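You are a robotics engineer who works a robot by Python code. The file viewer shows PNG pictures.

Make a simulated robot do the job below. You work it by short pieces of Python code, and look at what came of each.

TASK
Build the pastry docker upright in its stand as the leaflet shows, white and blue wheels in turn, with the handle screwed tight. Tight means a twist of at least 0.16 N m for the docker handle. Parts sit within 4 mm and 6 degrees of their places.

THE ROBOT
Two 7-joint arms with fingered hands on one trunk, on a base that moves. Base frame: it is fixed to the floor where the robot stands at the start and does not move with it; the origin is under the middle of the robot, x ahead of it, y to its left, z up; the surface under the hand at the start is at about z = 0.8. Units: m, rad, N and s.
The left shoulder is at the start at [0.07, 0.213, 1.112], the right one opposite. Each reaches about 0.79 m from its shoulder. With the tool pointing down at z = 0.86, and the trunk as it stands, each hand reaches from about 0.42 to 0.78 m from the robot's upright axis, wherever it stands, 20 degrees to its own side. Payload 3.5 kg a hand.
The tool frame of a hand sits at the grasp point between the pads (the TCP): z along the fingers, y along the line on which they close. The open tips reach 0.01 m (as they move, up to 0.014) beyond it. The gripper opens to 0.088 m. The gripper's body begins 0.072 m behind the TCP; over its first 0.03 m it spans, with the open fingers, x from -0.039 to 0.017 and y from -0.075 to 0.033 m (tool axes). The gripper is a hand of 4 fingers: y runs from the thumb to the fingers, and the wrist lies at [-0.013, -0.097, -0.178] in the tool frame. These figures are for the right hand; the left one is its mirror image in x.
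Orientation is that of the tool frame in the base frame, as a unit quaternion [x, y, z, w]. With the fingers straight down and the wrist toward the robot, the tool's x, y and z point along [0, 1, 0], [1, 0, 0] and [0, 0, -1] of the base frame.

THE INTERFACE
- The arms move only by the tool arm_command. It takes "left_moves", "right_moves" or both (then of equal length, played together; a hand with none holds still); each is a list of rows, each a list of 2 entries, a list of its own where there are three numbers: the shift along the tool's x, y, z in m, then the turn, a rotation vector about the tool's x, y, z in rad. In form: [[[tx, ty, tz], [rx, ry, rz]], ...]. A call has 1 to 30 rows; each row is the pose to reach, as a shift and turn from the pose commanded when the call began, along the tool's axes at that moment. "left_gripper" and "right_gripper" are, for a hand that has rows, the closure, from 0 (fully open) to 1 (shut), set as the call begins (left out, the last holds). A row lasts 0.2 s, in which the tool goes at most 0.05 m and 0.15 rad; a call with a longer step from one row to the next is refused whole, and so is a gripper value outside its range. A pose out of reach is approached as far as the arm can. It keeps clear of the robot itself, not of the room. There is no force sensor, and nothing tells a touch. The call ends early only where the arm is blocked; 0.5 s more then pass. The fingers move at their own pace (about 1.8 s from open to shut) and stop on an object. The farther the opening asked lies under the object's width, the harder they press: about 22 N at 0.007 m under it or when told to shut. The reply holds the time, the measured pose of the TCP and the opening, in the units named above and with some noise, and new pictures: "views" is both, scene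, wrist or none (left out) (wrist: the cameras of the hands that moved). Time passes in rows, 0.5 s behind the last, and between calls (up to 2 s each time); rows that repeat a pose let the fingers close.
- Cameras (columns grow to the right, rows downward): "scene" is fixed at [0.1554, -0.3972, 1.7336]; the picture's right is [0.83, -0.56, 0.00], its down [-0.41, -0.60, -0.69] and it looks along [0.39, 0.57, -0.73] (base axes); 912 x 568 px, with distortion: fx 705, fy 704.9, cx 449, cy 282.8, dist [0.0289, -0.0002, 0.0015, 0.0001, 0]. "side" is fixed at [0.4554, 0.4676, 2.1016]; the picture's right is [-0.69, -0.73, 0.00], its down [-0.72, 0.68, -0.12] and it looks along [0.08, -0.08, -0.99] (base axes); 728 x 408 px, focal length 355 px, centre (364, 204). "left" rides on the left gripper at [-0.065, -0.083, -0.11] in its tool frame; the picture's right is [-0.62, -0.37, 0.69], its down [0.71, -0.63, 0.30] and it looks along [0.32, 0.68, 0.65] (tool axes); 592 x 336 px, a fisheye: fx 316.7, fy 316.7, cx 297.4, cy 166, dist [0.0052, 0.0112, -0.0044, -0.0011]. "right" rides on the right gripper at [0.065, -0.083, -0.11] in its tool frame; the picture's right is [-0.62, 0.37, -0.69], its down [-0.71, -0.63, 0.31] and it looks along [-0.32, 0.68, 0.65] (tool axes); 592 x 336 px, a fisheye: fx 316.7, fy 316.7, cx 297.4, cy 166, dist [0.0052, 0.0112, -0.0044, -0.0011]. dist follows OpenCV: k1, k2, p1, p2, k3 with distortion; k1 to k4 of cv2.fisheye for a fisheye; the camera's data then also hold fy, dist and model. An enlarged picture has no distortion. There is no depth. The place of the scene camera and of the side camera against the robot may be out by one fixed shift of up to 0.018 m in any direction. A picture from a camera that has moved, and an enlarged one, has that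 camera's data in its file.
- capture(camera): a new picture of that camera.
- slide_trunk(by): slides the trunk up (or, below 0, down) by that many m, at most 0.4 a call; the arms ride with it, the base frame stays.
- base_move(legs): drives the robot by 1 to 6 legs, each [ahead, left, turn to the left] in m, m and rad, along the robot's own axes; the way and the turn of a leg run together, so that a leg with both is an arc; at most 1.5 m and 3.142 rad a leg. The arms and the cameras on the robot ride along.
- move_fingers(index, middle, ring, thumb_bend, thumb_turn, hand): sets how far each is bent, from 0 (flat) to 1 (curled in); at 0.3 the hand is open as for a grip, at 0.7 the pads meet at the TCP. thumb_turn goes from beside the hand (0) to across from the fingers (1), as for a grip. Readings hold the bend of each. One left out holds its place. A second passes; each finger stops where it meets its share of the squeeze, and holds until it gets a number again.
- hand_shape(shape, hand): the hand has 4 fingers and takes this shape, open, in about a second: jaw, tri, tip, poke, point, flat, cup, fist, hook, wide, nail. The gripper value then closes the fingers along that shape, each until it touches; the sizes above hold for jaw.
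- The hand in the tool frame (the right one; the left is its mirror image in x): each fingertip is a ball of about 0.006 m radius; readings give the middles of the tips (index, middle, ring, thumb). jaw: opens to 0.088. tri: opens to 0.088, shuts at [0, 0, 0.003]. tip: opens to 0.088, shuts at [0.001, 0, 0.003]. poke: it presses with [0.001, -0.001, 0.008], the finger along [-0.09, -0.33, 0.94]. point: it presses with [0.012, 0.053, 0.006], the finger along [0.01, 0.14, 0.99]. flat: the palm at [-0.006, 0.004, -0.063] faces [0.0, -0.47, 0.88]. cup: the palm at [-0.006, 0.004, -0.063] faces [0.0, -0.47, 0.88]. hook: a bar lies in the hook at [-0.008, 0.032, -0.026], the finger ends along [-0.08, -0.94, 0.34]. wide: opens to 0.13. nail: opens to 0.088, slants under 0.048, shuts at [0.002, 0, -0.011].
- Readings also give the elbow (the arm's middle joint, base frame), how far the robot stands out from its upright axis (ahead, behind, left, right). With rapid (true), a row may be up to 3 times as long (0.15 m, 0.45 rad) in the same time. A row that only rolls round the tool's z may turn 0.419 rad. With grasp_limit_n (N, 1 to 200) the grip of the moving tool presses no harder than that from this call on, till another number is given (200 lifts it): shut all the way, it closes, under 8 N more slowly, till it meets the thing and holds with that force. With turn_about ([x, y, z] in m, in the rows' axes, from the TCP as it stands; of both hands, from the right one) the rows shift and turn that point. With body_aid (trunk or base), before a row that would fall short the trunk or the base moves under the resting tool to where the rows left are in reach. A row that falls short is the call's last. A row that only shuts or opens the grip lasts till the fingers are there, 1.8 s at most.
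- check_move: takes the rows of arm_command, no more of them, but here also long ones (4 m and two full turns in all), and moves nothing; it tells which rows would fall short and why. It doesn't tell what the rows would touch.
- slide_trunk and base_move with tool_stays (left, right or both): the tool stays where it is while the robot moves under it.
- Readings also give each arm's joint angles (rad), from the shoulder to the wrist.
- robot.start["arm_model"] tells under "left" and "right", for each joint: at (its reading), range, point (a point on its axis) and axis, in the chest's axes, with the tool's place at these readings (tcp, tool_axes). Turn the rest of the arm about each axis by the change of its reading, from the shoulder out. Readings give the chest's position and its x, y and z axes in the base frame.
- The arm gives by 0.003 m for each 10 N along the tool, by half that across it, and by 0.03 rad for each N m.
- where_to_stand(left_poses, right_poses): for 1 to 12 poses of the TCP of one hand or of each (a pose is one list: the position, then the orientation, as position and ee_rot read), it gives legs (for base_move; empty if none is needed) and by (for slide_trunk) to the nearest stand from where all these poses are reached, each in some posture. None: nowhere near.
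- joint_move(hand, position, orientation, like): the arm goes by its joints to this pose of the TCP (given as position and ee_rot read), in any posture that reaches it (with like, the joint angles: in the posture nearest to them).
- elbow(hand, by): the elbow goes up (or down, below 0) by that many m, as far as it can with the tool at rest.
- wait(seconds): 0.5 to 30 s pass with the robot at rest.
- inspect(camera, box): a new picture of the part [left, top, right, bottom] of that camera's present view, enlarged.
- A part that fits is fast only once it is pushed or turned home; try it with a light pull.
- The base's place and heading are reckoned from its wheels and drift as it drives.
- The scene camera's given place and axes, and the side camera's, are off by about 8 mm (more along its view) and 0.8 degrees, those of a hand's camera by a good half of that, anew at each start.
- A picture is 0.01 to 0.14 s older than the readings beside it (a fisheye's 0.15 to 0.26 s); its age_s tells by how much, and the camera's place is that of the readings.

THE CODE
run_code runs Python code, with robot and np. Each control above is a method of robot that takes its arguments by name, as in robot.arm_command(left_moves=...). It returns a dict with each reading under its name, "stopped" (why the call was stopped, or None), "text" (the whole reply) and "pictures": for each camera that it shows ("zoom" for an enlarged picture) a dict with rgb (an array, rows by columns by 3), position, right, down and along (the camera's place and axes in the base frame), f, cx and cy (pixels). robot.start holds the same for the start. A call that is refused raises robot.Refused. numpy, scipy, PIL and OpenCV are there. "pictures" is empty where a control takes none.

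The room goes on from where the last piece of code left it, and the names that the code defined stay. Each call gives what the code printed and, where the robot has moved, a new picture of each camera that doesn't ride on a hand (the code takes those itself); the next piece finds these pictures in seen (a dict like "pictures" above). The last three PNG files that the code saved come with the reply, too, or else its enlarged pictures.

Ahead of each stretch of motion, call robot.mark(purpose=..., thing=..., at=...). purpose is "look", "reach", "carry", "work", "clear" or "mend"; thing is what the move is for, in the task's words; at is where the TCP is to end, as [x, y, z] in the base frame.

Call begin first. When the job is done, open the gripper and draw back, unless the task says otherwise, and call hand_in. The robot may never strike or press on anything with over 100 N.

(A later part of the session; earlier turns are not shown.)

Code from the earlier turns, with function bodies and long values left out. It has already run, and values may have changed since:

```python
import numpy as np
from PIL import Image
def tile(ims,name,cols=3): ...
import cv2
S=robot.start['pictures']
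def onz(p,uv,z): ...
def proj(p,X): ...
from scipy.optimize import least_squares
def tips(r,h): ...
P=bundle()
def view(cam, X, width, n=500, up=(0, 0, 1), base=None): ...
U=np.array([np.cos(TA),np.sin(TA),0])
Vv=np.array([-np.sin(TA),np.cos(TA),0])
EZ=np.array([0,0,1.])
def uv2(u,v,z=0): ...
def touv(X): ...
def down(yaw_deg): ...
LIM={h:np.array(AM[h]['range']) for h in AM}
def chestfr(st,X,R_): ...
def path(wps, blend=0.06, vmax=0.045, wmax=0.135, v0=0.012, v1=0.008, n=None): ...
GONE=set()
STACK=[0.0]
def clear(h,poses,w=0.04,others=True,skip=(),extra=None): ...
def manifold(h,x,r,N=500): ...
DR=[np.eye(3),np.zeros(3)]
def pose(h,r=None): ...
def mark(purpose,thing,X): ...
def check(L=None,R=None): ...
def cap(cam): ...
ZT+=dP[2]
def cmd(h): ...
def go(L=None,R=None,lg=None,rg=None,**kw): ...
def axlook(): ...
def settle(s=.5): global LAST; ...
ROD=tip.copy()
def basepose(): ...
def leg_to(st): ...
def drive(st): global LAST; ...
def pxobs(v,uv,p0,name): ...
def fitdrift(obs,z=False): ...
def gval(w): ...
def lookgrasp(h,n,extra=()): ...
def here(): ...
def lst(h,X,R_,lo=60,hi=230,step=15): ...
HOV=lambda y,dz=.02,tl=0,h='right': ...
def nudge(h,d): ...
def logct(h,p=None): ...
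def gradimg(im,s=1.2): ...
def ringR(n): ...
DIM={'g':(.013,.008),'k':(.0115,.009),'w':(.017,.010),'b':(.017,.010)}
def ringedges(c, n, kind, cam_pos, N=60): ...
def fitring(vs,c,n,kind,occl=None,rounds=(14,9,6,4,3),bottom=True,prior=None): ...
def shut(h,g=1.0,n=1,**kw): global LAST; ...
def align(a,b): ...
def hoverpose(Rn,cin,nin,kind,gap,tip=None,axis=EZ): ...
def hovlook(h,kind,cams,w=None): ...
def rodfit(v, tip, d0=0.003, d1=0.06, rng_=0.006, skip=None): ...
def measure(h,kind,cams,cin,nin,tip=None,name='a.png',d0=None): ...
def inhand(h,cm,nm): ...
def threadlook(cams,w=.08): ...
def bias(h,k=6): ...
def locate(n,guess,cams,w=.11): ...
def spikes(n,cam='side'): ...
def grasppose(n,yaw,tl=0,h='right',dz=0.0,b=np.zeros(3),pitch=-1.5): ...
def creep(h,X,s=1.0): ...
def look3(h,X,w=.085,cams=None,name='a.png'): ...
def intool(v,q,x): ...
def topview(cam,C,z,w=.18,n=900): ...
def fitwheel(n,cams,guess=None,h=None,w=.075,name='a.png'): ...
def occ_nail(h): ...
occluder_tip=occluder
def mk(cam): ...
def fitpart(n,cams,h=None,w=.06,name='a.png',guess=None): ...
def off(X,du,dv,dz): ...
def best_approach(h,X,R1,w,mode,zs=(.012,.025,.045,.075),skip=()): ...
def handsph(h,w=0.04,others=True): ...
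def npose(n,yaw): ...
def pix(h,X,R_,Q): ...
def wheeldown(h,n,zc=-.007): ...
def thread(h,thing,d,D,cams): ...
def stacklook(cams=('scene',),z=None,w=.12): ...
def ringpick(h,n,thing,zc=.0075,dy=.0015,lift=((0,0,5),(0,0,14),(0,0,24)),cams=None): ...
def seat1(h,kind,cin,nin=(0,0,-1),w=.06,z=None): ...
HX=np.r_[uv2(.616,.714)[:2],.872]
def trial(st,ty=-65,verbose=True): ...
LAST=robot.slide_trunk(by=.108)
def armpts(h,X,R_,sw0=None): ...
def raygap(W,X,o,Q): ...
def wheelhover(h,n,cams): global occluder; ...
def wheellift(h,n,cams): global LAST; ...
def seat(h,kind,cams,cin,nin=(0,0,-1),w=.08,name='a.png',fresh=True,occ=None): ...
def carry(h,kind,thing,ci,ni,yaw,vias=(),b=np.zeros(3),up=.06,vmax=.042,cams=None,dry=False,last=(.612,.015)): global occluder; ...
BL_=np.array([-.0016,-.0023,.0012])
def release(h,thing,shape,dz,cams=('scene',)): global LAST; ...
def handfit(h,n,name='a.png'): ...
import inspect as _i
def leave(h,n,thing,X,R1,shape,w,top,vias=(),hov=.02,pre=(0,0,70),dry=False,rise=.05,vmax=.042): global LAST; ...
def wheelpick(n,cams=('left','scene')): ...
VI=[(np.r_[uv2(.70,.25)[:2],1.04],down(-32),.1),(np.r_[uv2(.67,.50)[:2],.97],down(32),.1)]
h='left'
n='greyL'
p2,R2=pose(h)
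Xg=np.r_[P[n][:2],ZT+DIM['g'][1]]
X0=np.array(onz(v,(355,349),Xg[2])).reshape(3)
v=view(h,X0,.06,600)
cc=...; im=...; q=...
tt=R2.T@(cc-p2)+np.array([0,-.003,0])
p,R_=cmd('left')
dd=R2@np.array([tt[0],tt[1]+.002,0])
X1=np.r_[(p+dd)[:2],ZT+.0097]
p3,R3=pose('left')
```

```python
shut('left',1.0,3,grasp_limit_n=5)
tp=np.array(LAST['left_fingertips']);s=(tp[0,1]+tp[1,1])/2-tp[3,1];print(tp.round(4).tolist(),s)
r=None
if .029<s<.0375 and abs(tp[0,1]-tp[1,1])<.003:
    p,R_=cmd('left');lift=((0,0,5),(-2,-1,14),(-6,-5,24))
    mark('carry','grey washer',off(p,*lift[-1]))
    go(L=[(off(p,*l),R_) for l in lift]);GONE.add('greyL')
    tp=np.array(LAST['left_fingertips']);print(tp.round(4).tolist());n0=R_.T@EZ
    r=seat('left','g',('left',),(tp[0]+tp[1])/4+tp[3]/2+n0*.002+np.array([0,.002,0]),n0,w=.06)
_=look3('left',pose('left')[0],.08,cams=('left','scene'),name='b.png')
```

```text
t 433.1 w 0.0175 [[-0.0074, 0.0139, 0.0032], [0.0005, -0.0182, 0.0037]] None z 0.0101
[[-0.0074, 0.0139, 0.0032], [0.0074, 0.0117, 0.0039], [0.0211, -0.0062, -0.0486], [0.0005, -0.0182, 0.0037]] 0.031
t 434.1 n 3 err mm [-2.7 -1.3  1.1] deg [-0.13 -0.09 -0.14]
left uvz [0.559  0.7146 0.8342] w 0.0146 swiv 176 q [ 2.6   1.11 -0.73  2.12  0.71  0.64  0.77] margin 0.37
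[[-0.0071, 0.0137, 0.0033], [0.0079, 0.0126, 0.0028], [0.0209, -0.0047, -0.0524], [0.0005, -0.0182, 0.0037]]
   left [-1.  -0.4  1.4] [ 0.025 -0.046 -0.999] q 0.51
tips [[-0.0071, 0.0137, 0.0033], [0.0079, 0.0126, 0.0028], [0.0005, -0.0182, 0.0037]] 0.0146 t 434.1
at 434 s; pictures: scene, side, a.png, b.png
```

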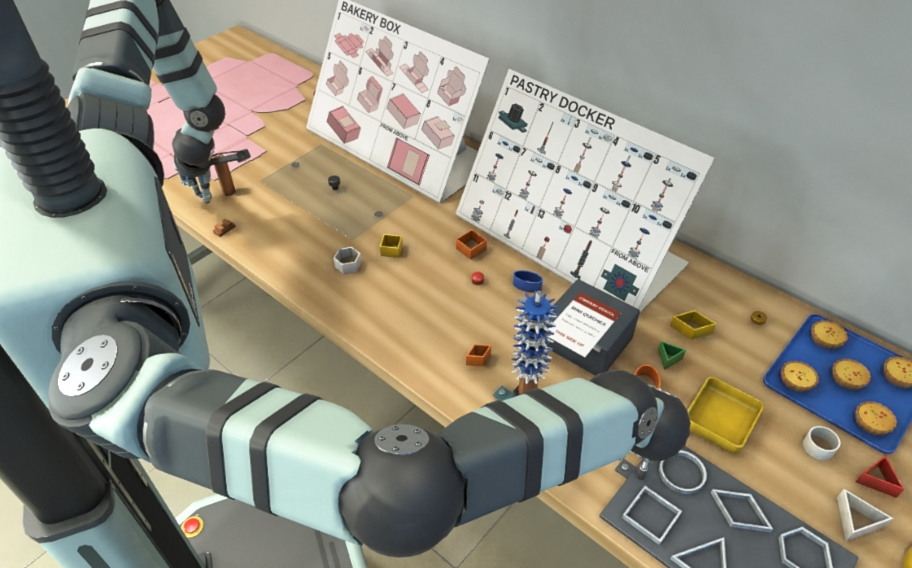

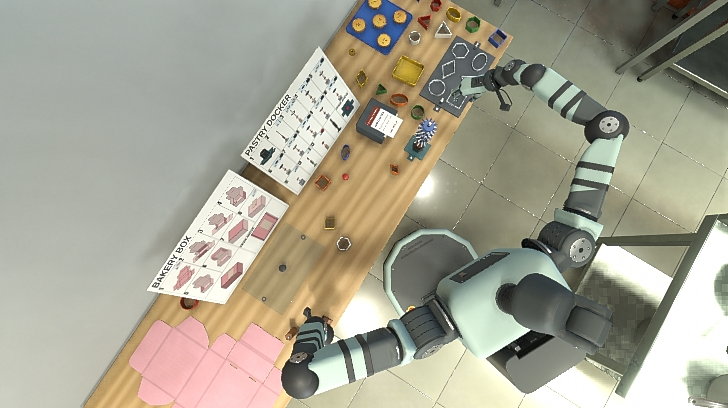

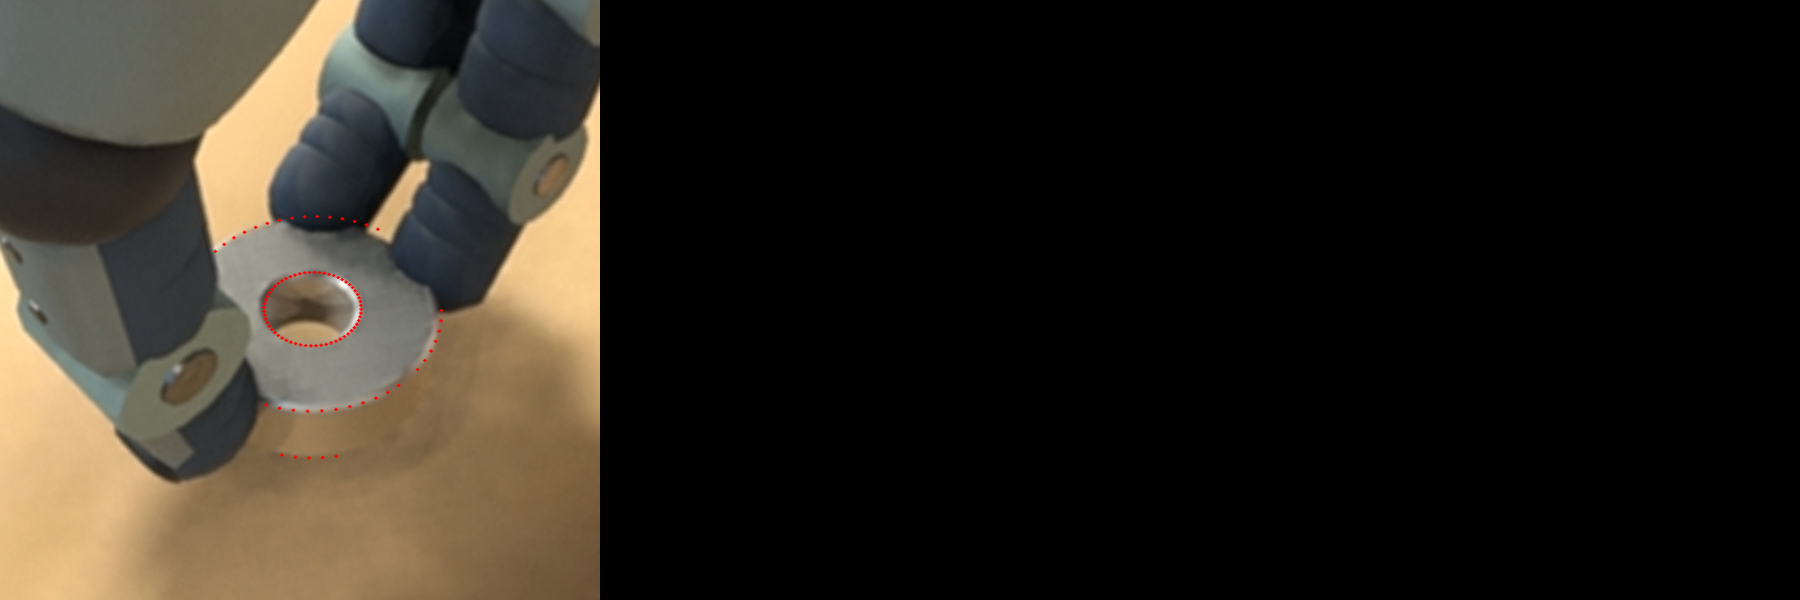

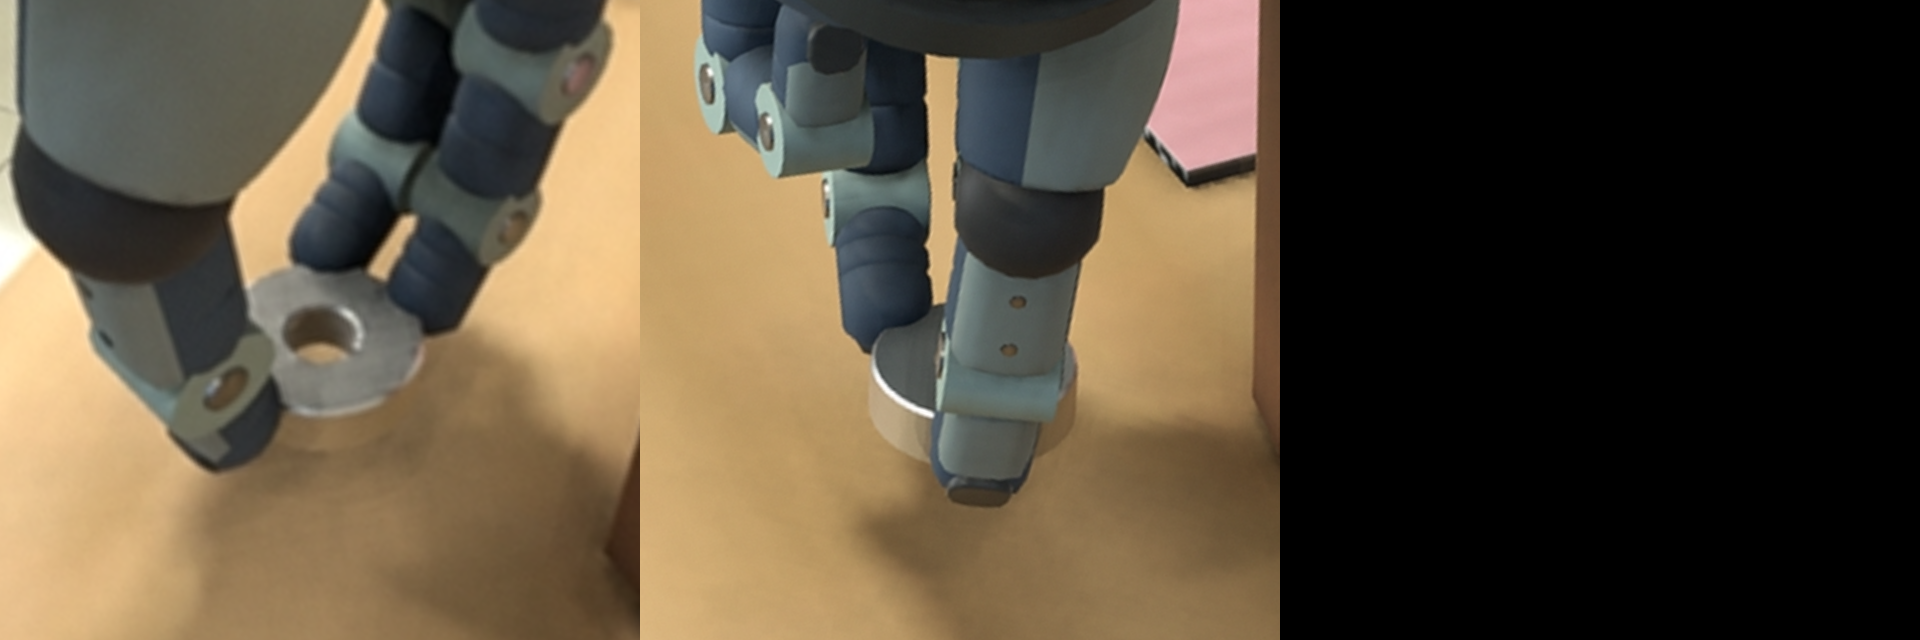

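```python
src=_i.getsource(measure).replace('rodfit(v,tip,dd,.06)','rodfit(v,tip,dd,RODL)').replace('for d in(dd,.06)','for d in(dd,RODL)')
RODL=.022;exec(src,globals())
ci=np.array([-.0005,-.0006,.0014]);nl=cmd('left')[1].T@EZ;ni=nl*.7+r[1]*.3;ni/=np.linalg.norm(ni)
p,R_=cmd('left')
VI2=[(off(p,-2,-50,70),R_,.05)]+VI[::-1]
ps=carry('left','g','grey washer',ci,ni,-65,b=BL_,vias=VI2,dry=True,vmax=.045,up=.02)
ok=min(x[0] for x in clear('left',ps,.022,'tri'))>9 and len(ps)<=29
print(ok)
if ok: m=carry('left','g','grey washer',ci,ni,-65,b=BL_,vias=VI2,vmax=.045,up=.02)
```

```text
27 OK [(12.2, 'rod', 25, 0), (20.5, 'handle', 0, 6), (32.6, 'stack', 25, 0)] load [(28.7, 'handle', 0, 3), (30.7, 'rod', 21, 0)]
True
27 OK [(12.2, 'rod', 25, 0), (20.5, 'handle', 0, 6), (32.6, 'stack', 25, 0)] load [(28.7, 'handle', 0, 3), (30.7, 'rod', 21, 0)]
t 440.6 n 27 err mm [1.5 0.4 0.3] deg [-0.03  0.11 -0.03]
left uvz [ 0.5931 -0.0867  1.0883] w 0.0162 swiv 163 q [ 2.37 -0.24  0.77  1.37  0.38 -0.32 -0.33] margin 0.16
left rod off -2.5 slope 0.000 sc 22 ring-rod lateral -1.3 tilt [ 3.3 -7.9] q 0.68
scene rod off 0.3 slope -0.005 sc 34 ring-rod lateral -0.3 tilt [ 2.7 -4.3] q 0.61
offset uv mm [1.1 1. ] gap [8.6 6.5] by arm [3.8 2.2 7.2]
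[[-0.0071, 0.0137, 0.0033], [0.0079, 0.0126, 0.0028], [0.0, -0.0172, 0.0026]]
at 441 s; pictures: scene, side, a.png
```

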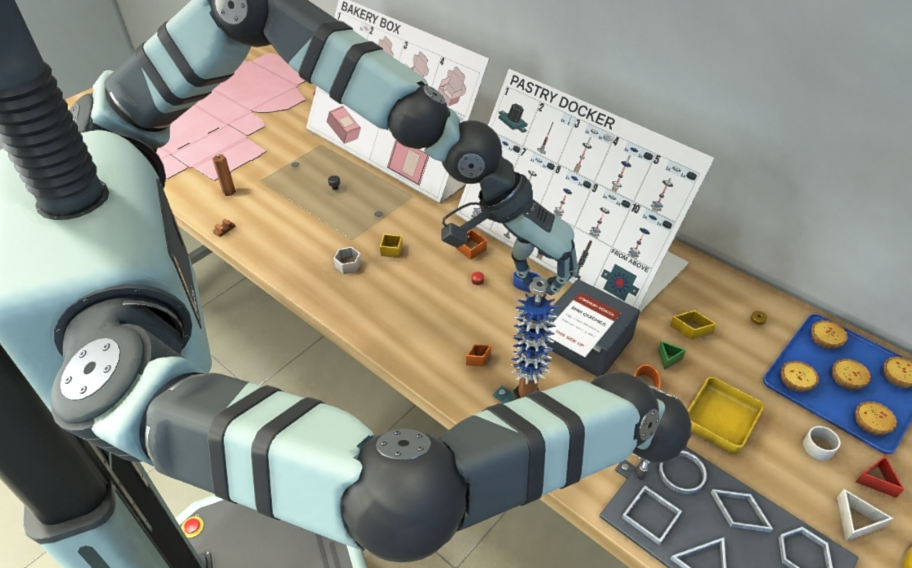

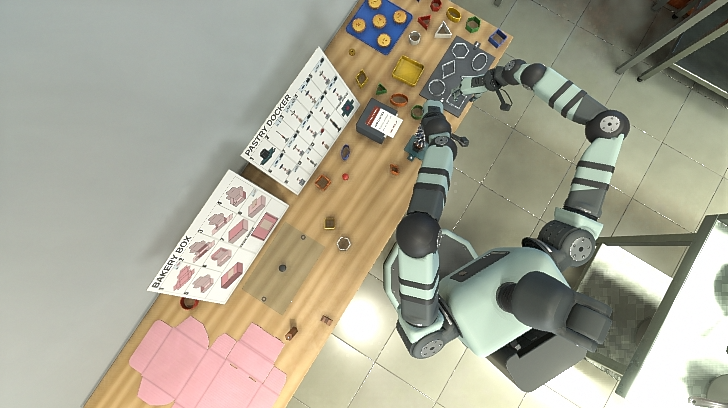

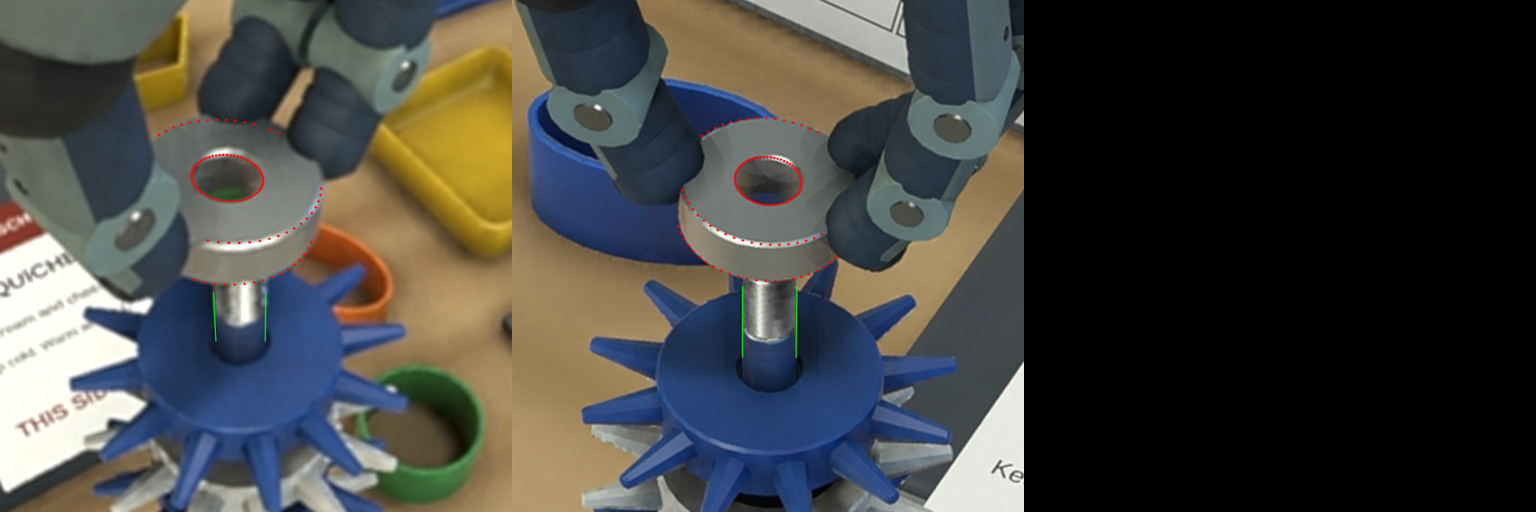

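```python
p,R_=cmd('left');nm=U*np.radians(2.5)-Vv*np.radians(4.2)+EZ;nm/=np.linalg.norm(nm)
A_=align(nm,EZ);cb=p+R_@np.array([0,-.002,.009]);R4=A_@R_;p4=cb+A_@(p-cb)-U*.0001-Vv*.001
mark('carry','grey washer',p4-EZ*.026)
go(L=[(p4-EZ*z,R4) for z in(.002,.006,.010,.014,.020,.026)])
S['scene']=cap('scene');threadlook(('scene','left'),.09);print(LAST['left_fingertips'])
```

```text
t 442.8 n 6 err mm [1.2 0.2 3.8] deg [-0.13  0.14  0.02]
left uvz [ 0.5922 -0.0872  1.0659] w 0.0166 swiv 160 q [ 2.33 -0.22  0.78  1.46  0.38 -0.13 -0.33] margin 0.19
[[-0.0064, 0.0144, 0.0026], [0.0079, 0.0126, 0.0028], [0.0203, -0.0041, -0.054], [0.0, -0.0172, 0.0026]]
at 443 s; pictures: scene, side, a.png
```

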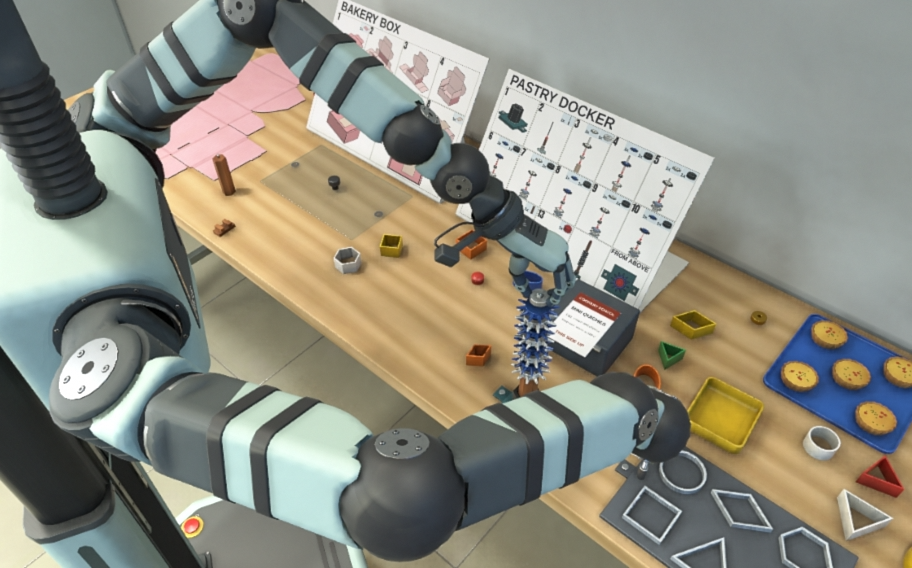

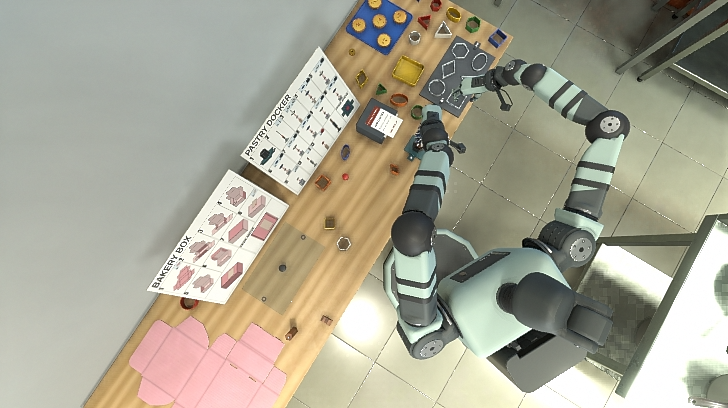

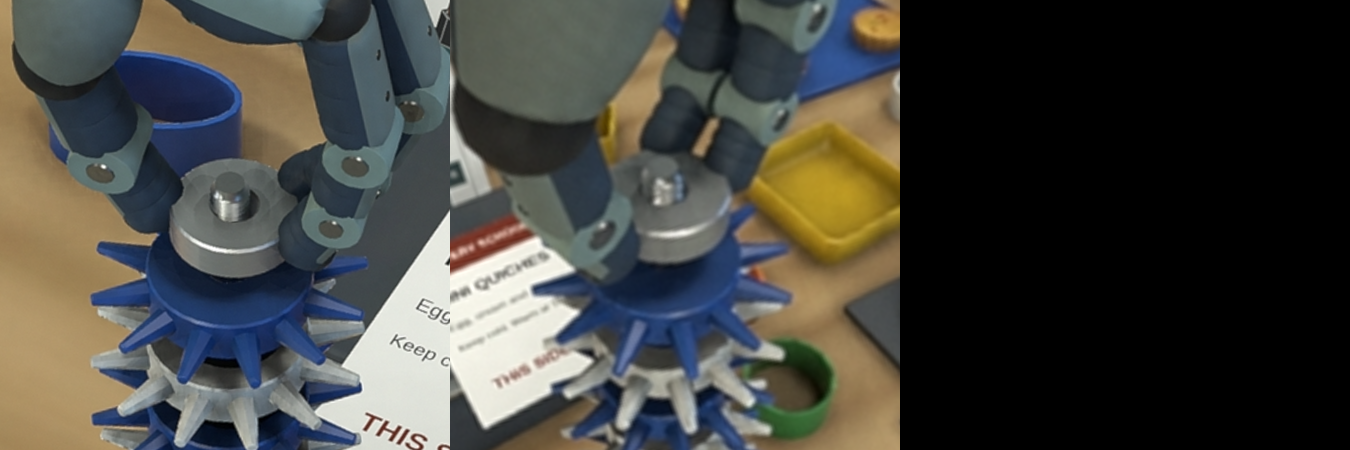

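```python
mark('clear','grey washer',cmd('left')[0])
shut('left',gval(.042),2);STACK[0]+=.008
S['scene']=cap('scene');S['side']=cap('side')
tile([Image.fromarray(view(c_,ROD-EZ*.012,.06,640)['rgb']) for c_ in('scene','left')],'b.png',2)
z=robot.inspect(camera='scene',box=[460,170,650,310])['pictures']['zoom']['rgb'];Image.fromarray(z).save('a.png')
print(robot.start['text'][:2500])
print(LIM['left'].round(2).tolist(),LIM['right'].round(2).tolist())
```

```text
t 444.6 w 0.041 [[-0.0061, 0.0269, 0.0043], [-0.0005, -0.028, 0.0032]] None z 0.2637
time_s: 0.0
left_position: [0.327, 0.4575, 1.1292]
left_ee_rot: [0.707, 0.707, -0.001, 0.001]
left_gripper_width: 0.0877
left_shape: jaw
left_bend: [0.3, 0.3, 0.3, 0.3, 0.97]
left_fingertips: [[-0.005, 0.049, 0.0017], [0.0095, 0.0507, 0.0026], [0.0231, 0.0498, -0.0001], [-0.0002, -0.0496, 0.0007]]
left_joint angles: [2.964, -0.007, -1.358, 1.977, -1.056, -0.599, -0.48]
left_elbow: [0.1261, 0.2403, 1.4004]
right_position: [0.5413, 0.0583, 1.148]
right_ee_rot: [0.707, 0.707, -0.001, 0.0]
right_gripper_width: 0.0875
right_shape: jaw
right_bend: [0.3, 0.3, 0.3, 0.3, 0.97]
right_fingertips: [[0.0049, 0.0491, 0.0015], [-0.0101, 0.0504, 0.003], [-0.0229, 0.0499, 0.0], [0.0004, -0.0494, 0.0011]]
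right_joint angles: [2.555, -0.209, 0.983, 1.133, 1.089, -0.571, -0.185]
right_elbow: [0.2401, -0.1276, 1.3373]
trunk travel left (down, up): [-0.675, 0.165]
robot x, y, heading: [-0.0008, 0.001, 0.001]
stands out: [0.605, 0.265, 0.519, 0.274]
chest position: [0.0019, 0.002, 1.111]
chest axes: [[1.0, 0.0, -0.0023], [0.0, 1.0, -0.0016], [0.0023, 0.0016, 1.0]]
[[-1.15, 2.97], [-0.4, 2.57], [-2.57, 2.57], [0.03, 2.51], [-1.47, 1.47], [-2.01, 2.01], [-3.0, 3.0]] [[-1.15, 2.97], [-0.4, 2.57], [-2.57, 2.57], [0.03, 2.51], [-1.47, 1.47], [-2.01, 2.01], [-3.0, 3.0]]
at 445 s; pictures: scene, side, b.png, a.png
```

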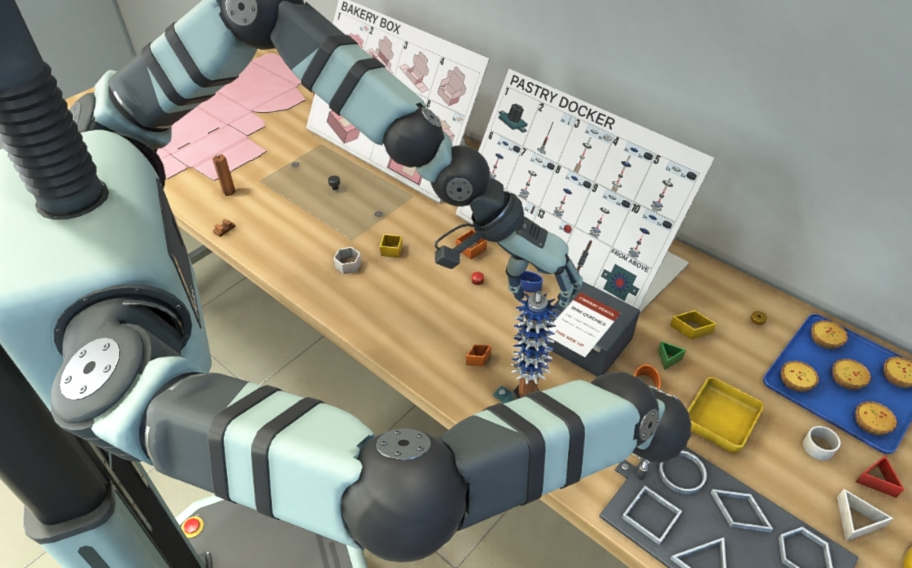

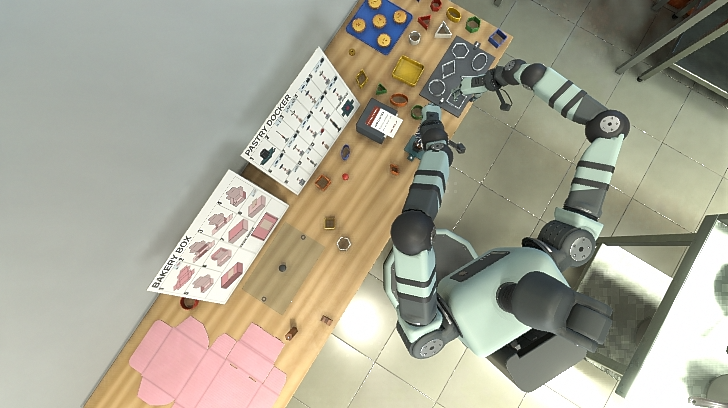

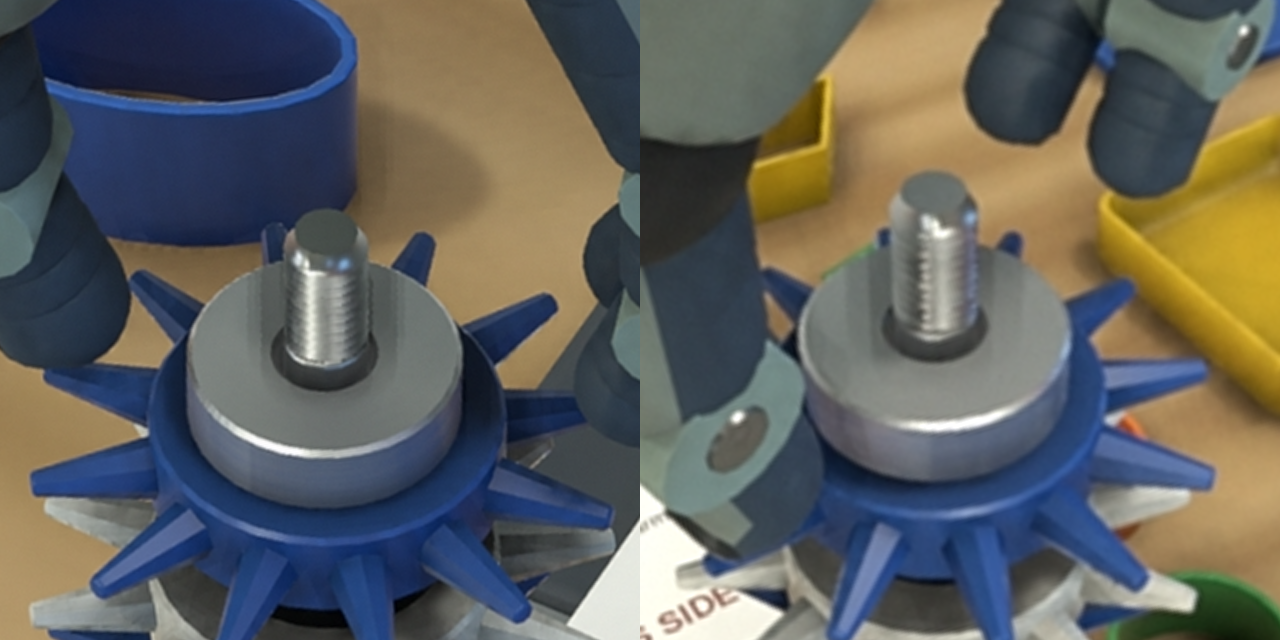

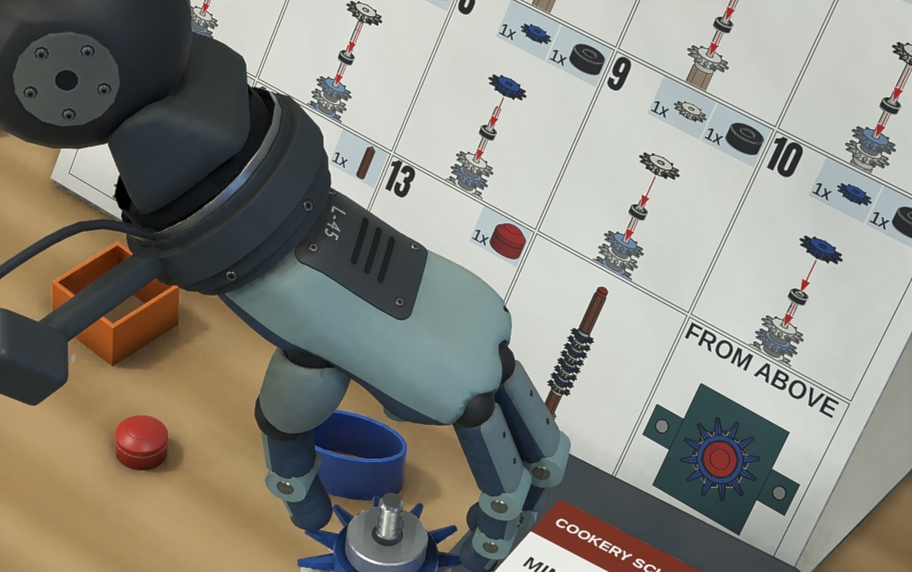

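```python
st=here();print(st)
def yawrange(h,st,z=1.128,R0=None):
    o=[]
    for yaw in range(-240,181,15):
        R_=down(yaw) if R0 is None else down(yaw)@R0
        Q,sw,m,pts=manifold(h,*chestfr(st,np.r_[ROD[:2],z],R_),200)
        o.append((yaw,round(float(m.max()),2) if len(m) else None))
    return [x for x in o if x[1] is not None and x[1]>0]
for h in('left','right'):
    for dz in(0,.05):
        s2=list(st);s2[3]+=dz
        print(h,dz,yawrange(h,s2))
```

```text
(np.float64(0.17395338641329255), np.float64(0.28486047158571254), np.float64(-27.36481841189241), 1.2047)
left 0 [(-135, 0.1), (-120, 0.22), (-105, 0.29), (-90, 0.33), (-75, 0.32), (-60, 0.27), (-45, 0.17), (-30, 0.02)]
left 0.05 [(-135, 0.13), (-120, 0.24), (-105, 0.32), (-90, 0.36), (-75, 0.35), (-60, 0.29), (-45, 0.2), (-30, 0.06)]
right 0 [(-240, 0.13), (-165, 0.09), (-150, 0.08), (-135, 0.03), (-105, 0.05), (-90, 0.22), (-75, 0.34), (-60, 0.4), (-45, 0.44), (-30, 0.47), (-15, 0.5), (0, 0.56), (15, 0.67), (30, 0.69), (45, 0.72), (60, 0.72), (75, 0.75), (90, 0.52), (105, 0.32), (120, 0.13)]
right 0.05 [(-240, 0.25), (-225, 0.11), (-210, 0.03), (-195, 0.01), (-180, 0.09), (-165, 0.09), (-150, 0.08), (-135, 0.07), (-105, 0.13), (-90, 0.23), (-75, 0.34), (-60, 0.46), (-45, 0.51), (-30, 0.55), (-15, 0.62), (0, 0.66), (15, 0.74), (30, 0.78), (45, 0.82), (60, 0.83), (75, 0.81), (90, 0.63), (105, 0.43), (120, 0.25), (135, 0.11), (150, 0.03), (165, 0.01), (180, 0.09)]
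at 445 s; pictures: none, as the robot has not moved
```

```python
print(HX, touv(P['handle']))
vs=[view(c_,P['handle']+EZ*.0,.14,700) for c_ in('scene','side')]
```

```text
[0.4117 0.8484 0.872 ] [0.6153 0.7155 0.8895]
at 445 s; pictures: 2016_zoom.png, 2017_zoom.png
```

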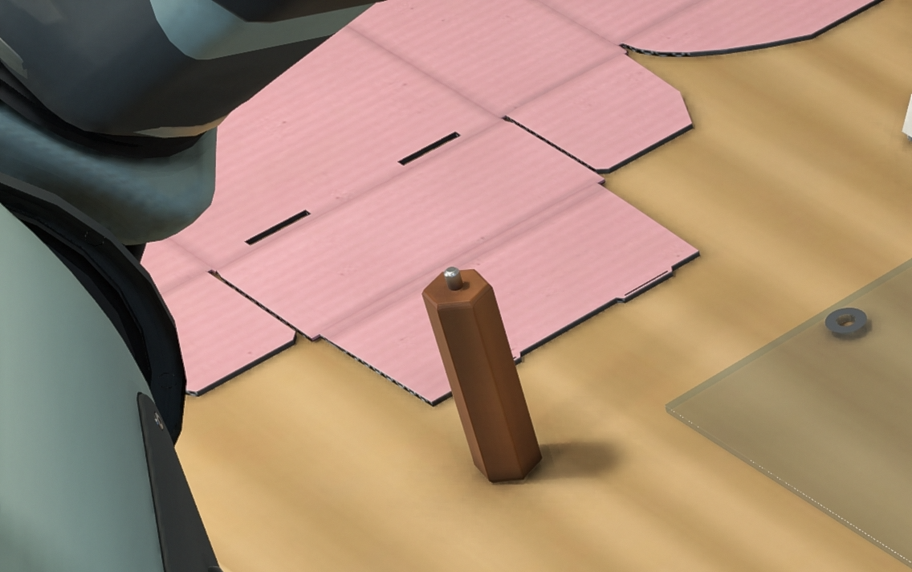

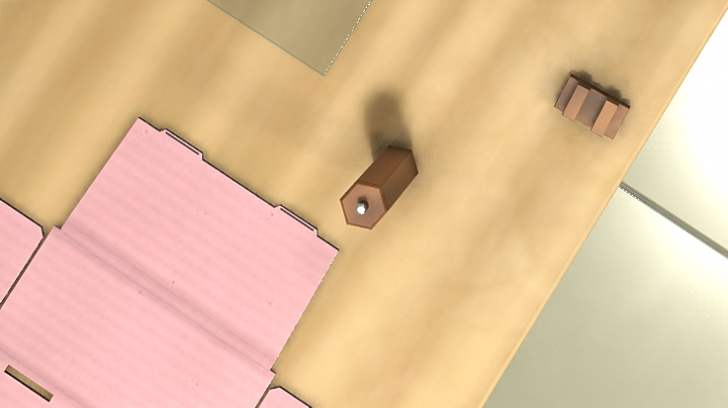

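```python
HR=.01386;HL=.090
def hexgeo(c,n,phi,cam,L=HL,zr=(0.004,.086),ends=(1,1),r=HR,sel=None):
    e1=U-n*(U@n);e1/=np.linalg.norm(e1);e2=np.cross(n,e1)
    an=phi+np.arange(6)*np.pi/3;C=np.cos(an)[:,None]*e1+np.sin(an)[:,None]*e2
    if sel is None:
        F=C+np.roll(C,-1,0);F/=np.linalg.norm(F,axis=1,keepdims=True);to=cam-c-n*L/2
        vis=(F@to-r*.866)>0.04*np.linalg.norm(to);sel=[]
        for i in range(6):
            if vis[i] or vis[i-1]: sel.append(('v',i))
            if ends[0] and vis[i]: sel.append(('b',i))
            if ends[1] and ((cam-c-n*L)@n>0 or vis[i]): sel.append(('t',i,bool(vis[i])))
    E=[]
    for s in sel:
        i=s[1];t=np.linspace(.2,.8,5)[:,None]
        if s[0]=='v': E.append(c+r*C[i]+np.linspace(*zr,24)[:,None]*n)
        elif s[0]=='b': E.append(c+n*.0005+(r-.0003)*(C[i]*(1-t)+C[(i+1)%6]*t))
        else: E.append(c+n*(L-.0006)+(r-.0004)*(C[i]*(1-t)+C[(i+1)%6]*t))
    return E,sel
def fithex(vs,c,n,phi,occl=None,rounds=(14,9,6,4,3),prior=None,**kw):
    c=np.array(c,float);n=np.array(n,float);n0=n.copy();c0=c.copy();ph0=phi;G_=[gradimg(v['rgb']) for v in vs]
    for rad in rounds:
        data=[]
        for v,g in zip(vs,G_):
            E,sel=hexgeo(c,n,phi,v['position'],**kw);dd=[]
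            for X in E:
                uv=proj(v,X);t=uv[-1]-uv[0];t/=np.linalg.norm(t);nn=np.array([t[1],-t[0]])
                ok=((uv>rad+3)&(uv<v['rgb'].shape[0]-rad-3)).all(1)
                if occl is not None: ok&=~occl(v,X)
                s=np.arange(-rad-1,rad+1.01,.5);pts=uv[:,None]+s[None,:,None]*nn
                prof=cv2.remap(g,pts[...,0].astype(np.float32),pts[...,1].astype(np.float32),cv2.INTER_LINEAR)
                d=np.linalg.norm(prof[:,4:]-prof[:,:-4],axis=2)/(np.linalg.norm(prof[:,2:-2],axis=2)+25);s2=s[2:-2]
                k=(d*np.exp(-.5*(s2/rad)**2)).argmax(1);ok&=d[np.arange(len(k)),k]>.025
                dd.append((ok,uv+s2[k][:,None]*nn,nn))
            data.append((v,sel,dd))
        M=ringR(n)
        def res(x):
            cc=c+x[:3];nv=n+M[:,0]*x[3]+M[:,1]*x[4];nv=nv/np.linalg.norm(nv);r=[]
            for v,sel,dd in data:
                E,_=hexgeo(cc,nv,phi+x[5],None,sel=sel,**kw)
                for X,(ok,q,nn) in zip(E,dd): r.append(((proj(v,X)-q)@nn)[ok])
            r.append((cc-c0)/.01);r.append((nv-n0)/.3);r.append([(phi+x[5]-ph0)/.5])
            if prior is not None: r.append(prior(cc,nv))
            return np.concatenate(r)
        s_=least_squares(res,np.zeros(6),x_scale=[.001]*3+[.02]*2+[.05],loss='cauchy',f_scale=max(1.,rad/4));x=s_.x
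        c=c+x[:3];n=n+M[:,0]*x[3]+M[:,1]*x[4];n/=np.linalg.norm(n);phi+=x[5]
    ims=[]
    for v,sel,dd in data:
        im=v['rgb'].copy();E,_=hexgeo(c,n,phi,None,sel=sel,**kw)
        for X,(ok,q,nn) in zip(E,dd):
            for u in proj(v,X)[ok]: cv2.circle(im,(int(u[0]*16),int(u[1]*16)),16,(0,255,0),-1,cv2.LINE_AA,4)
        ims.append(im)
    return c,n,phi,ims,np.median(np.abs(s_.fun))
HB=np.r_[P['handle'][:2],ZT]
vs=[view(c_,HB+EZ*.048,.11,700) for c_ in('scene','side')]
HB,nh,ph,ims,q=fithex(vs,HB,EZ,np.radians(19),prior=lambda a,b:(b-EZ)/.002)
print(touv(HB),nh,np.degrees(ph),q);tile([Image.fromarray(i) for i in ims],'a.png',2)
top=None
p,R_=cmd('left')
for yaw in(-71,-11,49):
    R1=down(yaw);X=HB+EZ*.072
    ps=path([(p,R_),(p+EZ*.045,R_,.025),(np.r_[uv2(.62,.02)[:2],1.10],down(-63),.08),(np.r_[uv2(.70,.25)[:2],1.06],down(-50),.1),(np.r_[uv2(.72,.5)[:2],1.0],down((yaw-50)/2),.1),(X+EZ*.07,R1,.04),(X+EZ*.04,R1)],v0=.01,v1=.006,vmax=.047)
    print(yaw,len(ps),check(L=ps+[(X,R1)])[:300],clear('left',ps,.05,'tri')[:2],clear('left',[(X,R1)],.05,'tri',skip=('handle',))[:2])
    w=armpts('left',X,R1);print([touv(x).round(3).tolist() for x in w[0][3:]],np.round(w[1:],2))
```

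```text
[0.6157 0.7165 0.7985] [-0.0023 -0.0028  1.    ] 18.473906994147104 0.4985275149155377
-71 24 OK [(11.9, 'stack', 0, 10), (13.1, 'handle', 23, 0)] [(62.1, 'table', 0, 0), (69.4, 'pane', 0, 20)]
[[0.465, 0.697, 1.273], [0.541, 0.809, 1.095], [0.596, 0.812, 1.048], [0.607, 0.781, 1.004]] [165.81   0.67]
-11 24 OK [(11.9, 'stack', 0, 10), (13.6, 'handle', 23, 10)] [(62.1, 'table', 0, 0), (64.3, 'pane', 0, 0)]
[[0.452, 0.688, 1.317], [0.48, 0.755, 1.106], [0.523, 0.747, 1.048], [0.556, 0.741, 1.004]] [172.36   0.51]
49 25 OK [(12.6, 'stack', 0, 10), (12.9, 'handle', 24, 10)] [(62.1, 'table', 0, 0), (73.9, 'rest', 0, 10)]
[[0.617, 0.409, 1.133], [0.571, 0.626, 1.11], [0.543, 0.652, 1.048], [0.564, 0.677, 1.004]] [264.91   0.43]
at 445 s; pictures: scene, side, a.png
```

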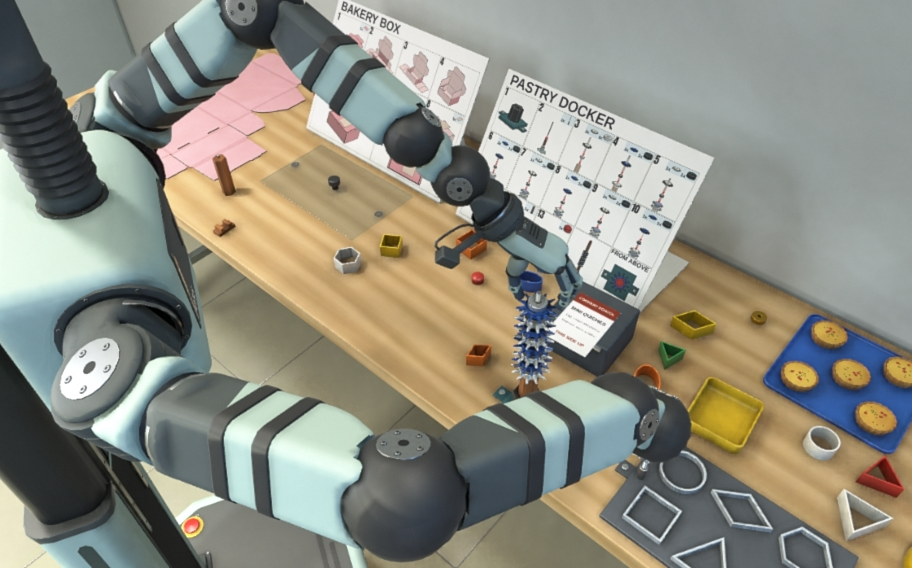

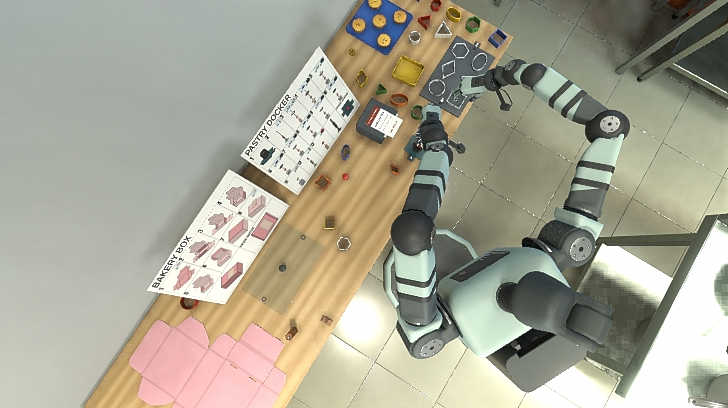

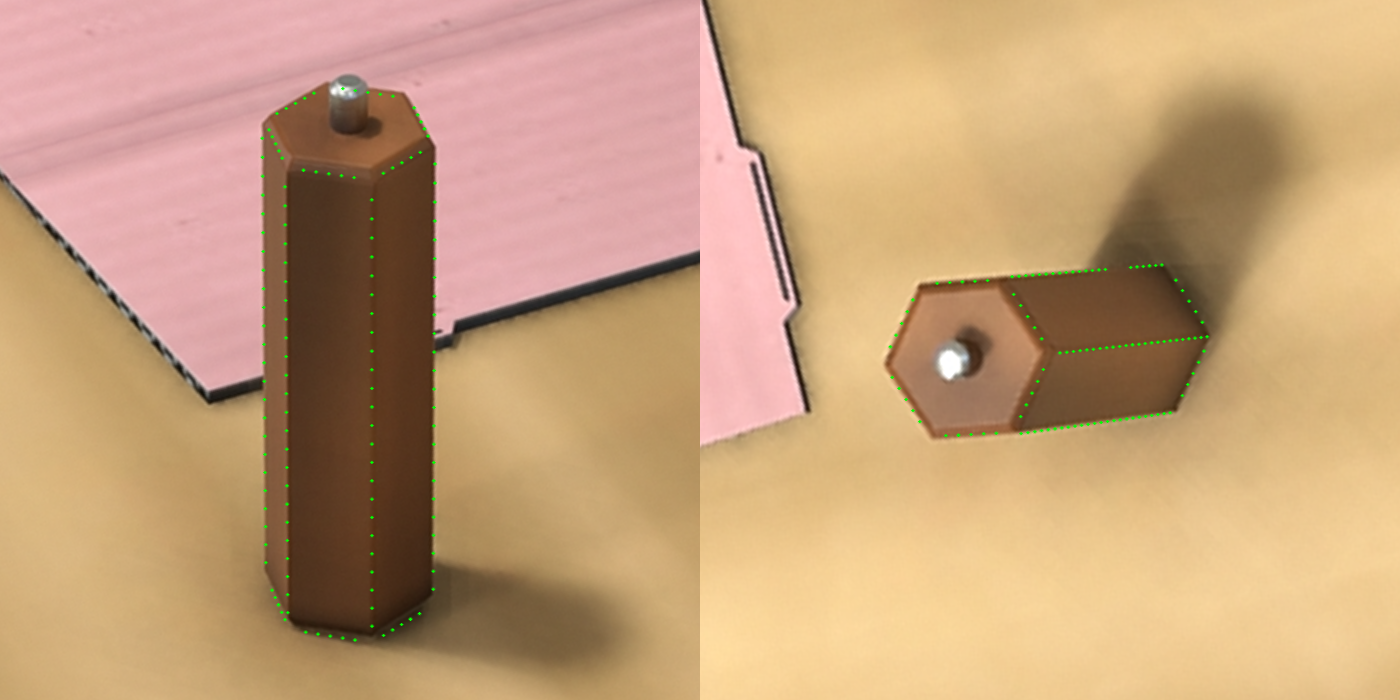

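```python
R1=down(-11.5);X=np.r_[HB[:2],ZT+.072]+R1[:,1]*.0015+U*.002+Vv*.002
ps=path([(p,R_),(p+EZ*.045,R_,.025),(np.r_[uv2(.62,.02)[:2],1.10],down(-63),.08),(np.r_[uv2(.70,.25)[:2],1.06],down(-50),.1),(np.r_[uv2(.70,.5)[:2],1.0],down(-30),.1),(X+EZ*.07,R1,.04),(X+EZ*.04,R1)],v0=.01,v1=.006,vmax=.047)
print(len(ps),clear('left',ps,.05,'tri')[:3])
mark('reach','handle',X+EZ*.04)
go(L=ps,lg=gval(.05),grasp_limit_n=20);settle(.5)
S['scene']=cap('scene');S['side']=cap('side')
vl=view('left',HB+EZ*.07,.09,700);vsn=view('scene',HB+EZ*.075,.13,700)
oc=occluder_tip('left');p2,R2=pose('left')
cl,nl,pl,ims,q=fithex([vl],HB,EZ,ph,oc,rounds=(30,20,12,8,5,3),prior=lambda a,b:np.r_[(b-EZ)/.002,(a[2]-HB[2])/.00003])
print('left cam: top in tool',(R2.T@(cl+nl*.072-p2)*1e3).round(1),np.degrees(pl),q,'fixed cams',(R2.T@(HB+EZ*.072-p2)*1e3).round(1))
im=vsn['rgb'].copy();T=(DR[0]@tips(LAST,'left').T).T+DR[1]
for t in T[[0,1,3]]:
    u_=proj(vsn,t)[0];rr=.006/np.linalg.norm(t-vsn['position'])*vsn['f'];cv2.circle(im,(int(u_[0]),int(u_[1])),int(rr),(0,255,0),1)
tile([Image.fromarray(ims[0]),Image.fromarray(im)],'a.png',2)
```

```text
23 [(11.8, 'handle', 22, 10), (12.7, 'stack', 0, 10), (20.9, 'rod', 0, 10)]
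t 450.3 n 23 err mm [-2.4 -1.7 -1. ] deg [-0.41  0.07 -0.01]
left uvz [0.6165 0.7172 0.9104] w 0.0508 swiv -163 q [ 2.58  0.97 -1.5   1.84 -1.09  0.05 -1.03] margin 0.38
left cam: top in tool [ 1.2  2.1 40. ] 19.36624113828244 0.062411564700880016 fixed cams [-0.7 -0.6 40. ]
at 451 s; pictures: scene, side, a.png
```

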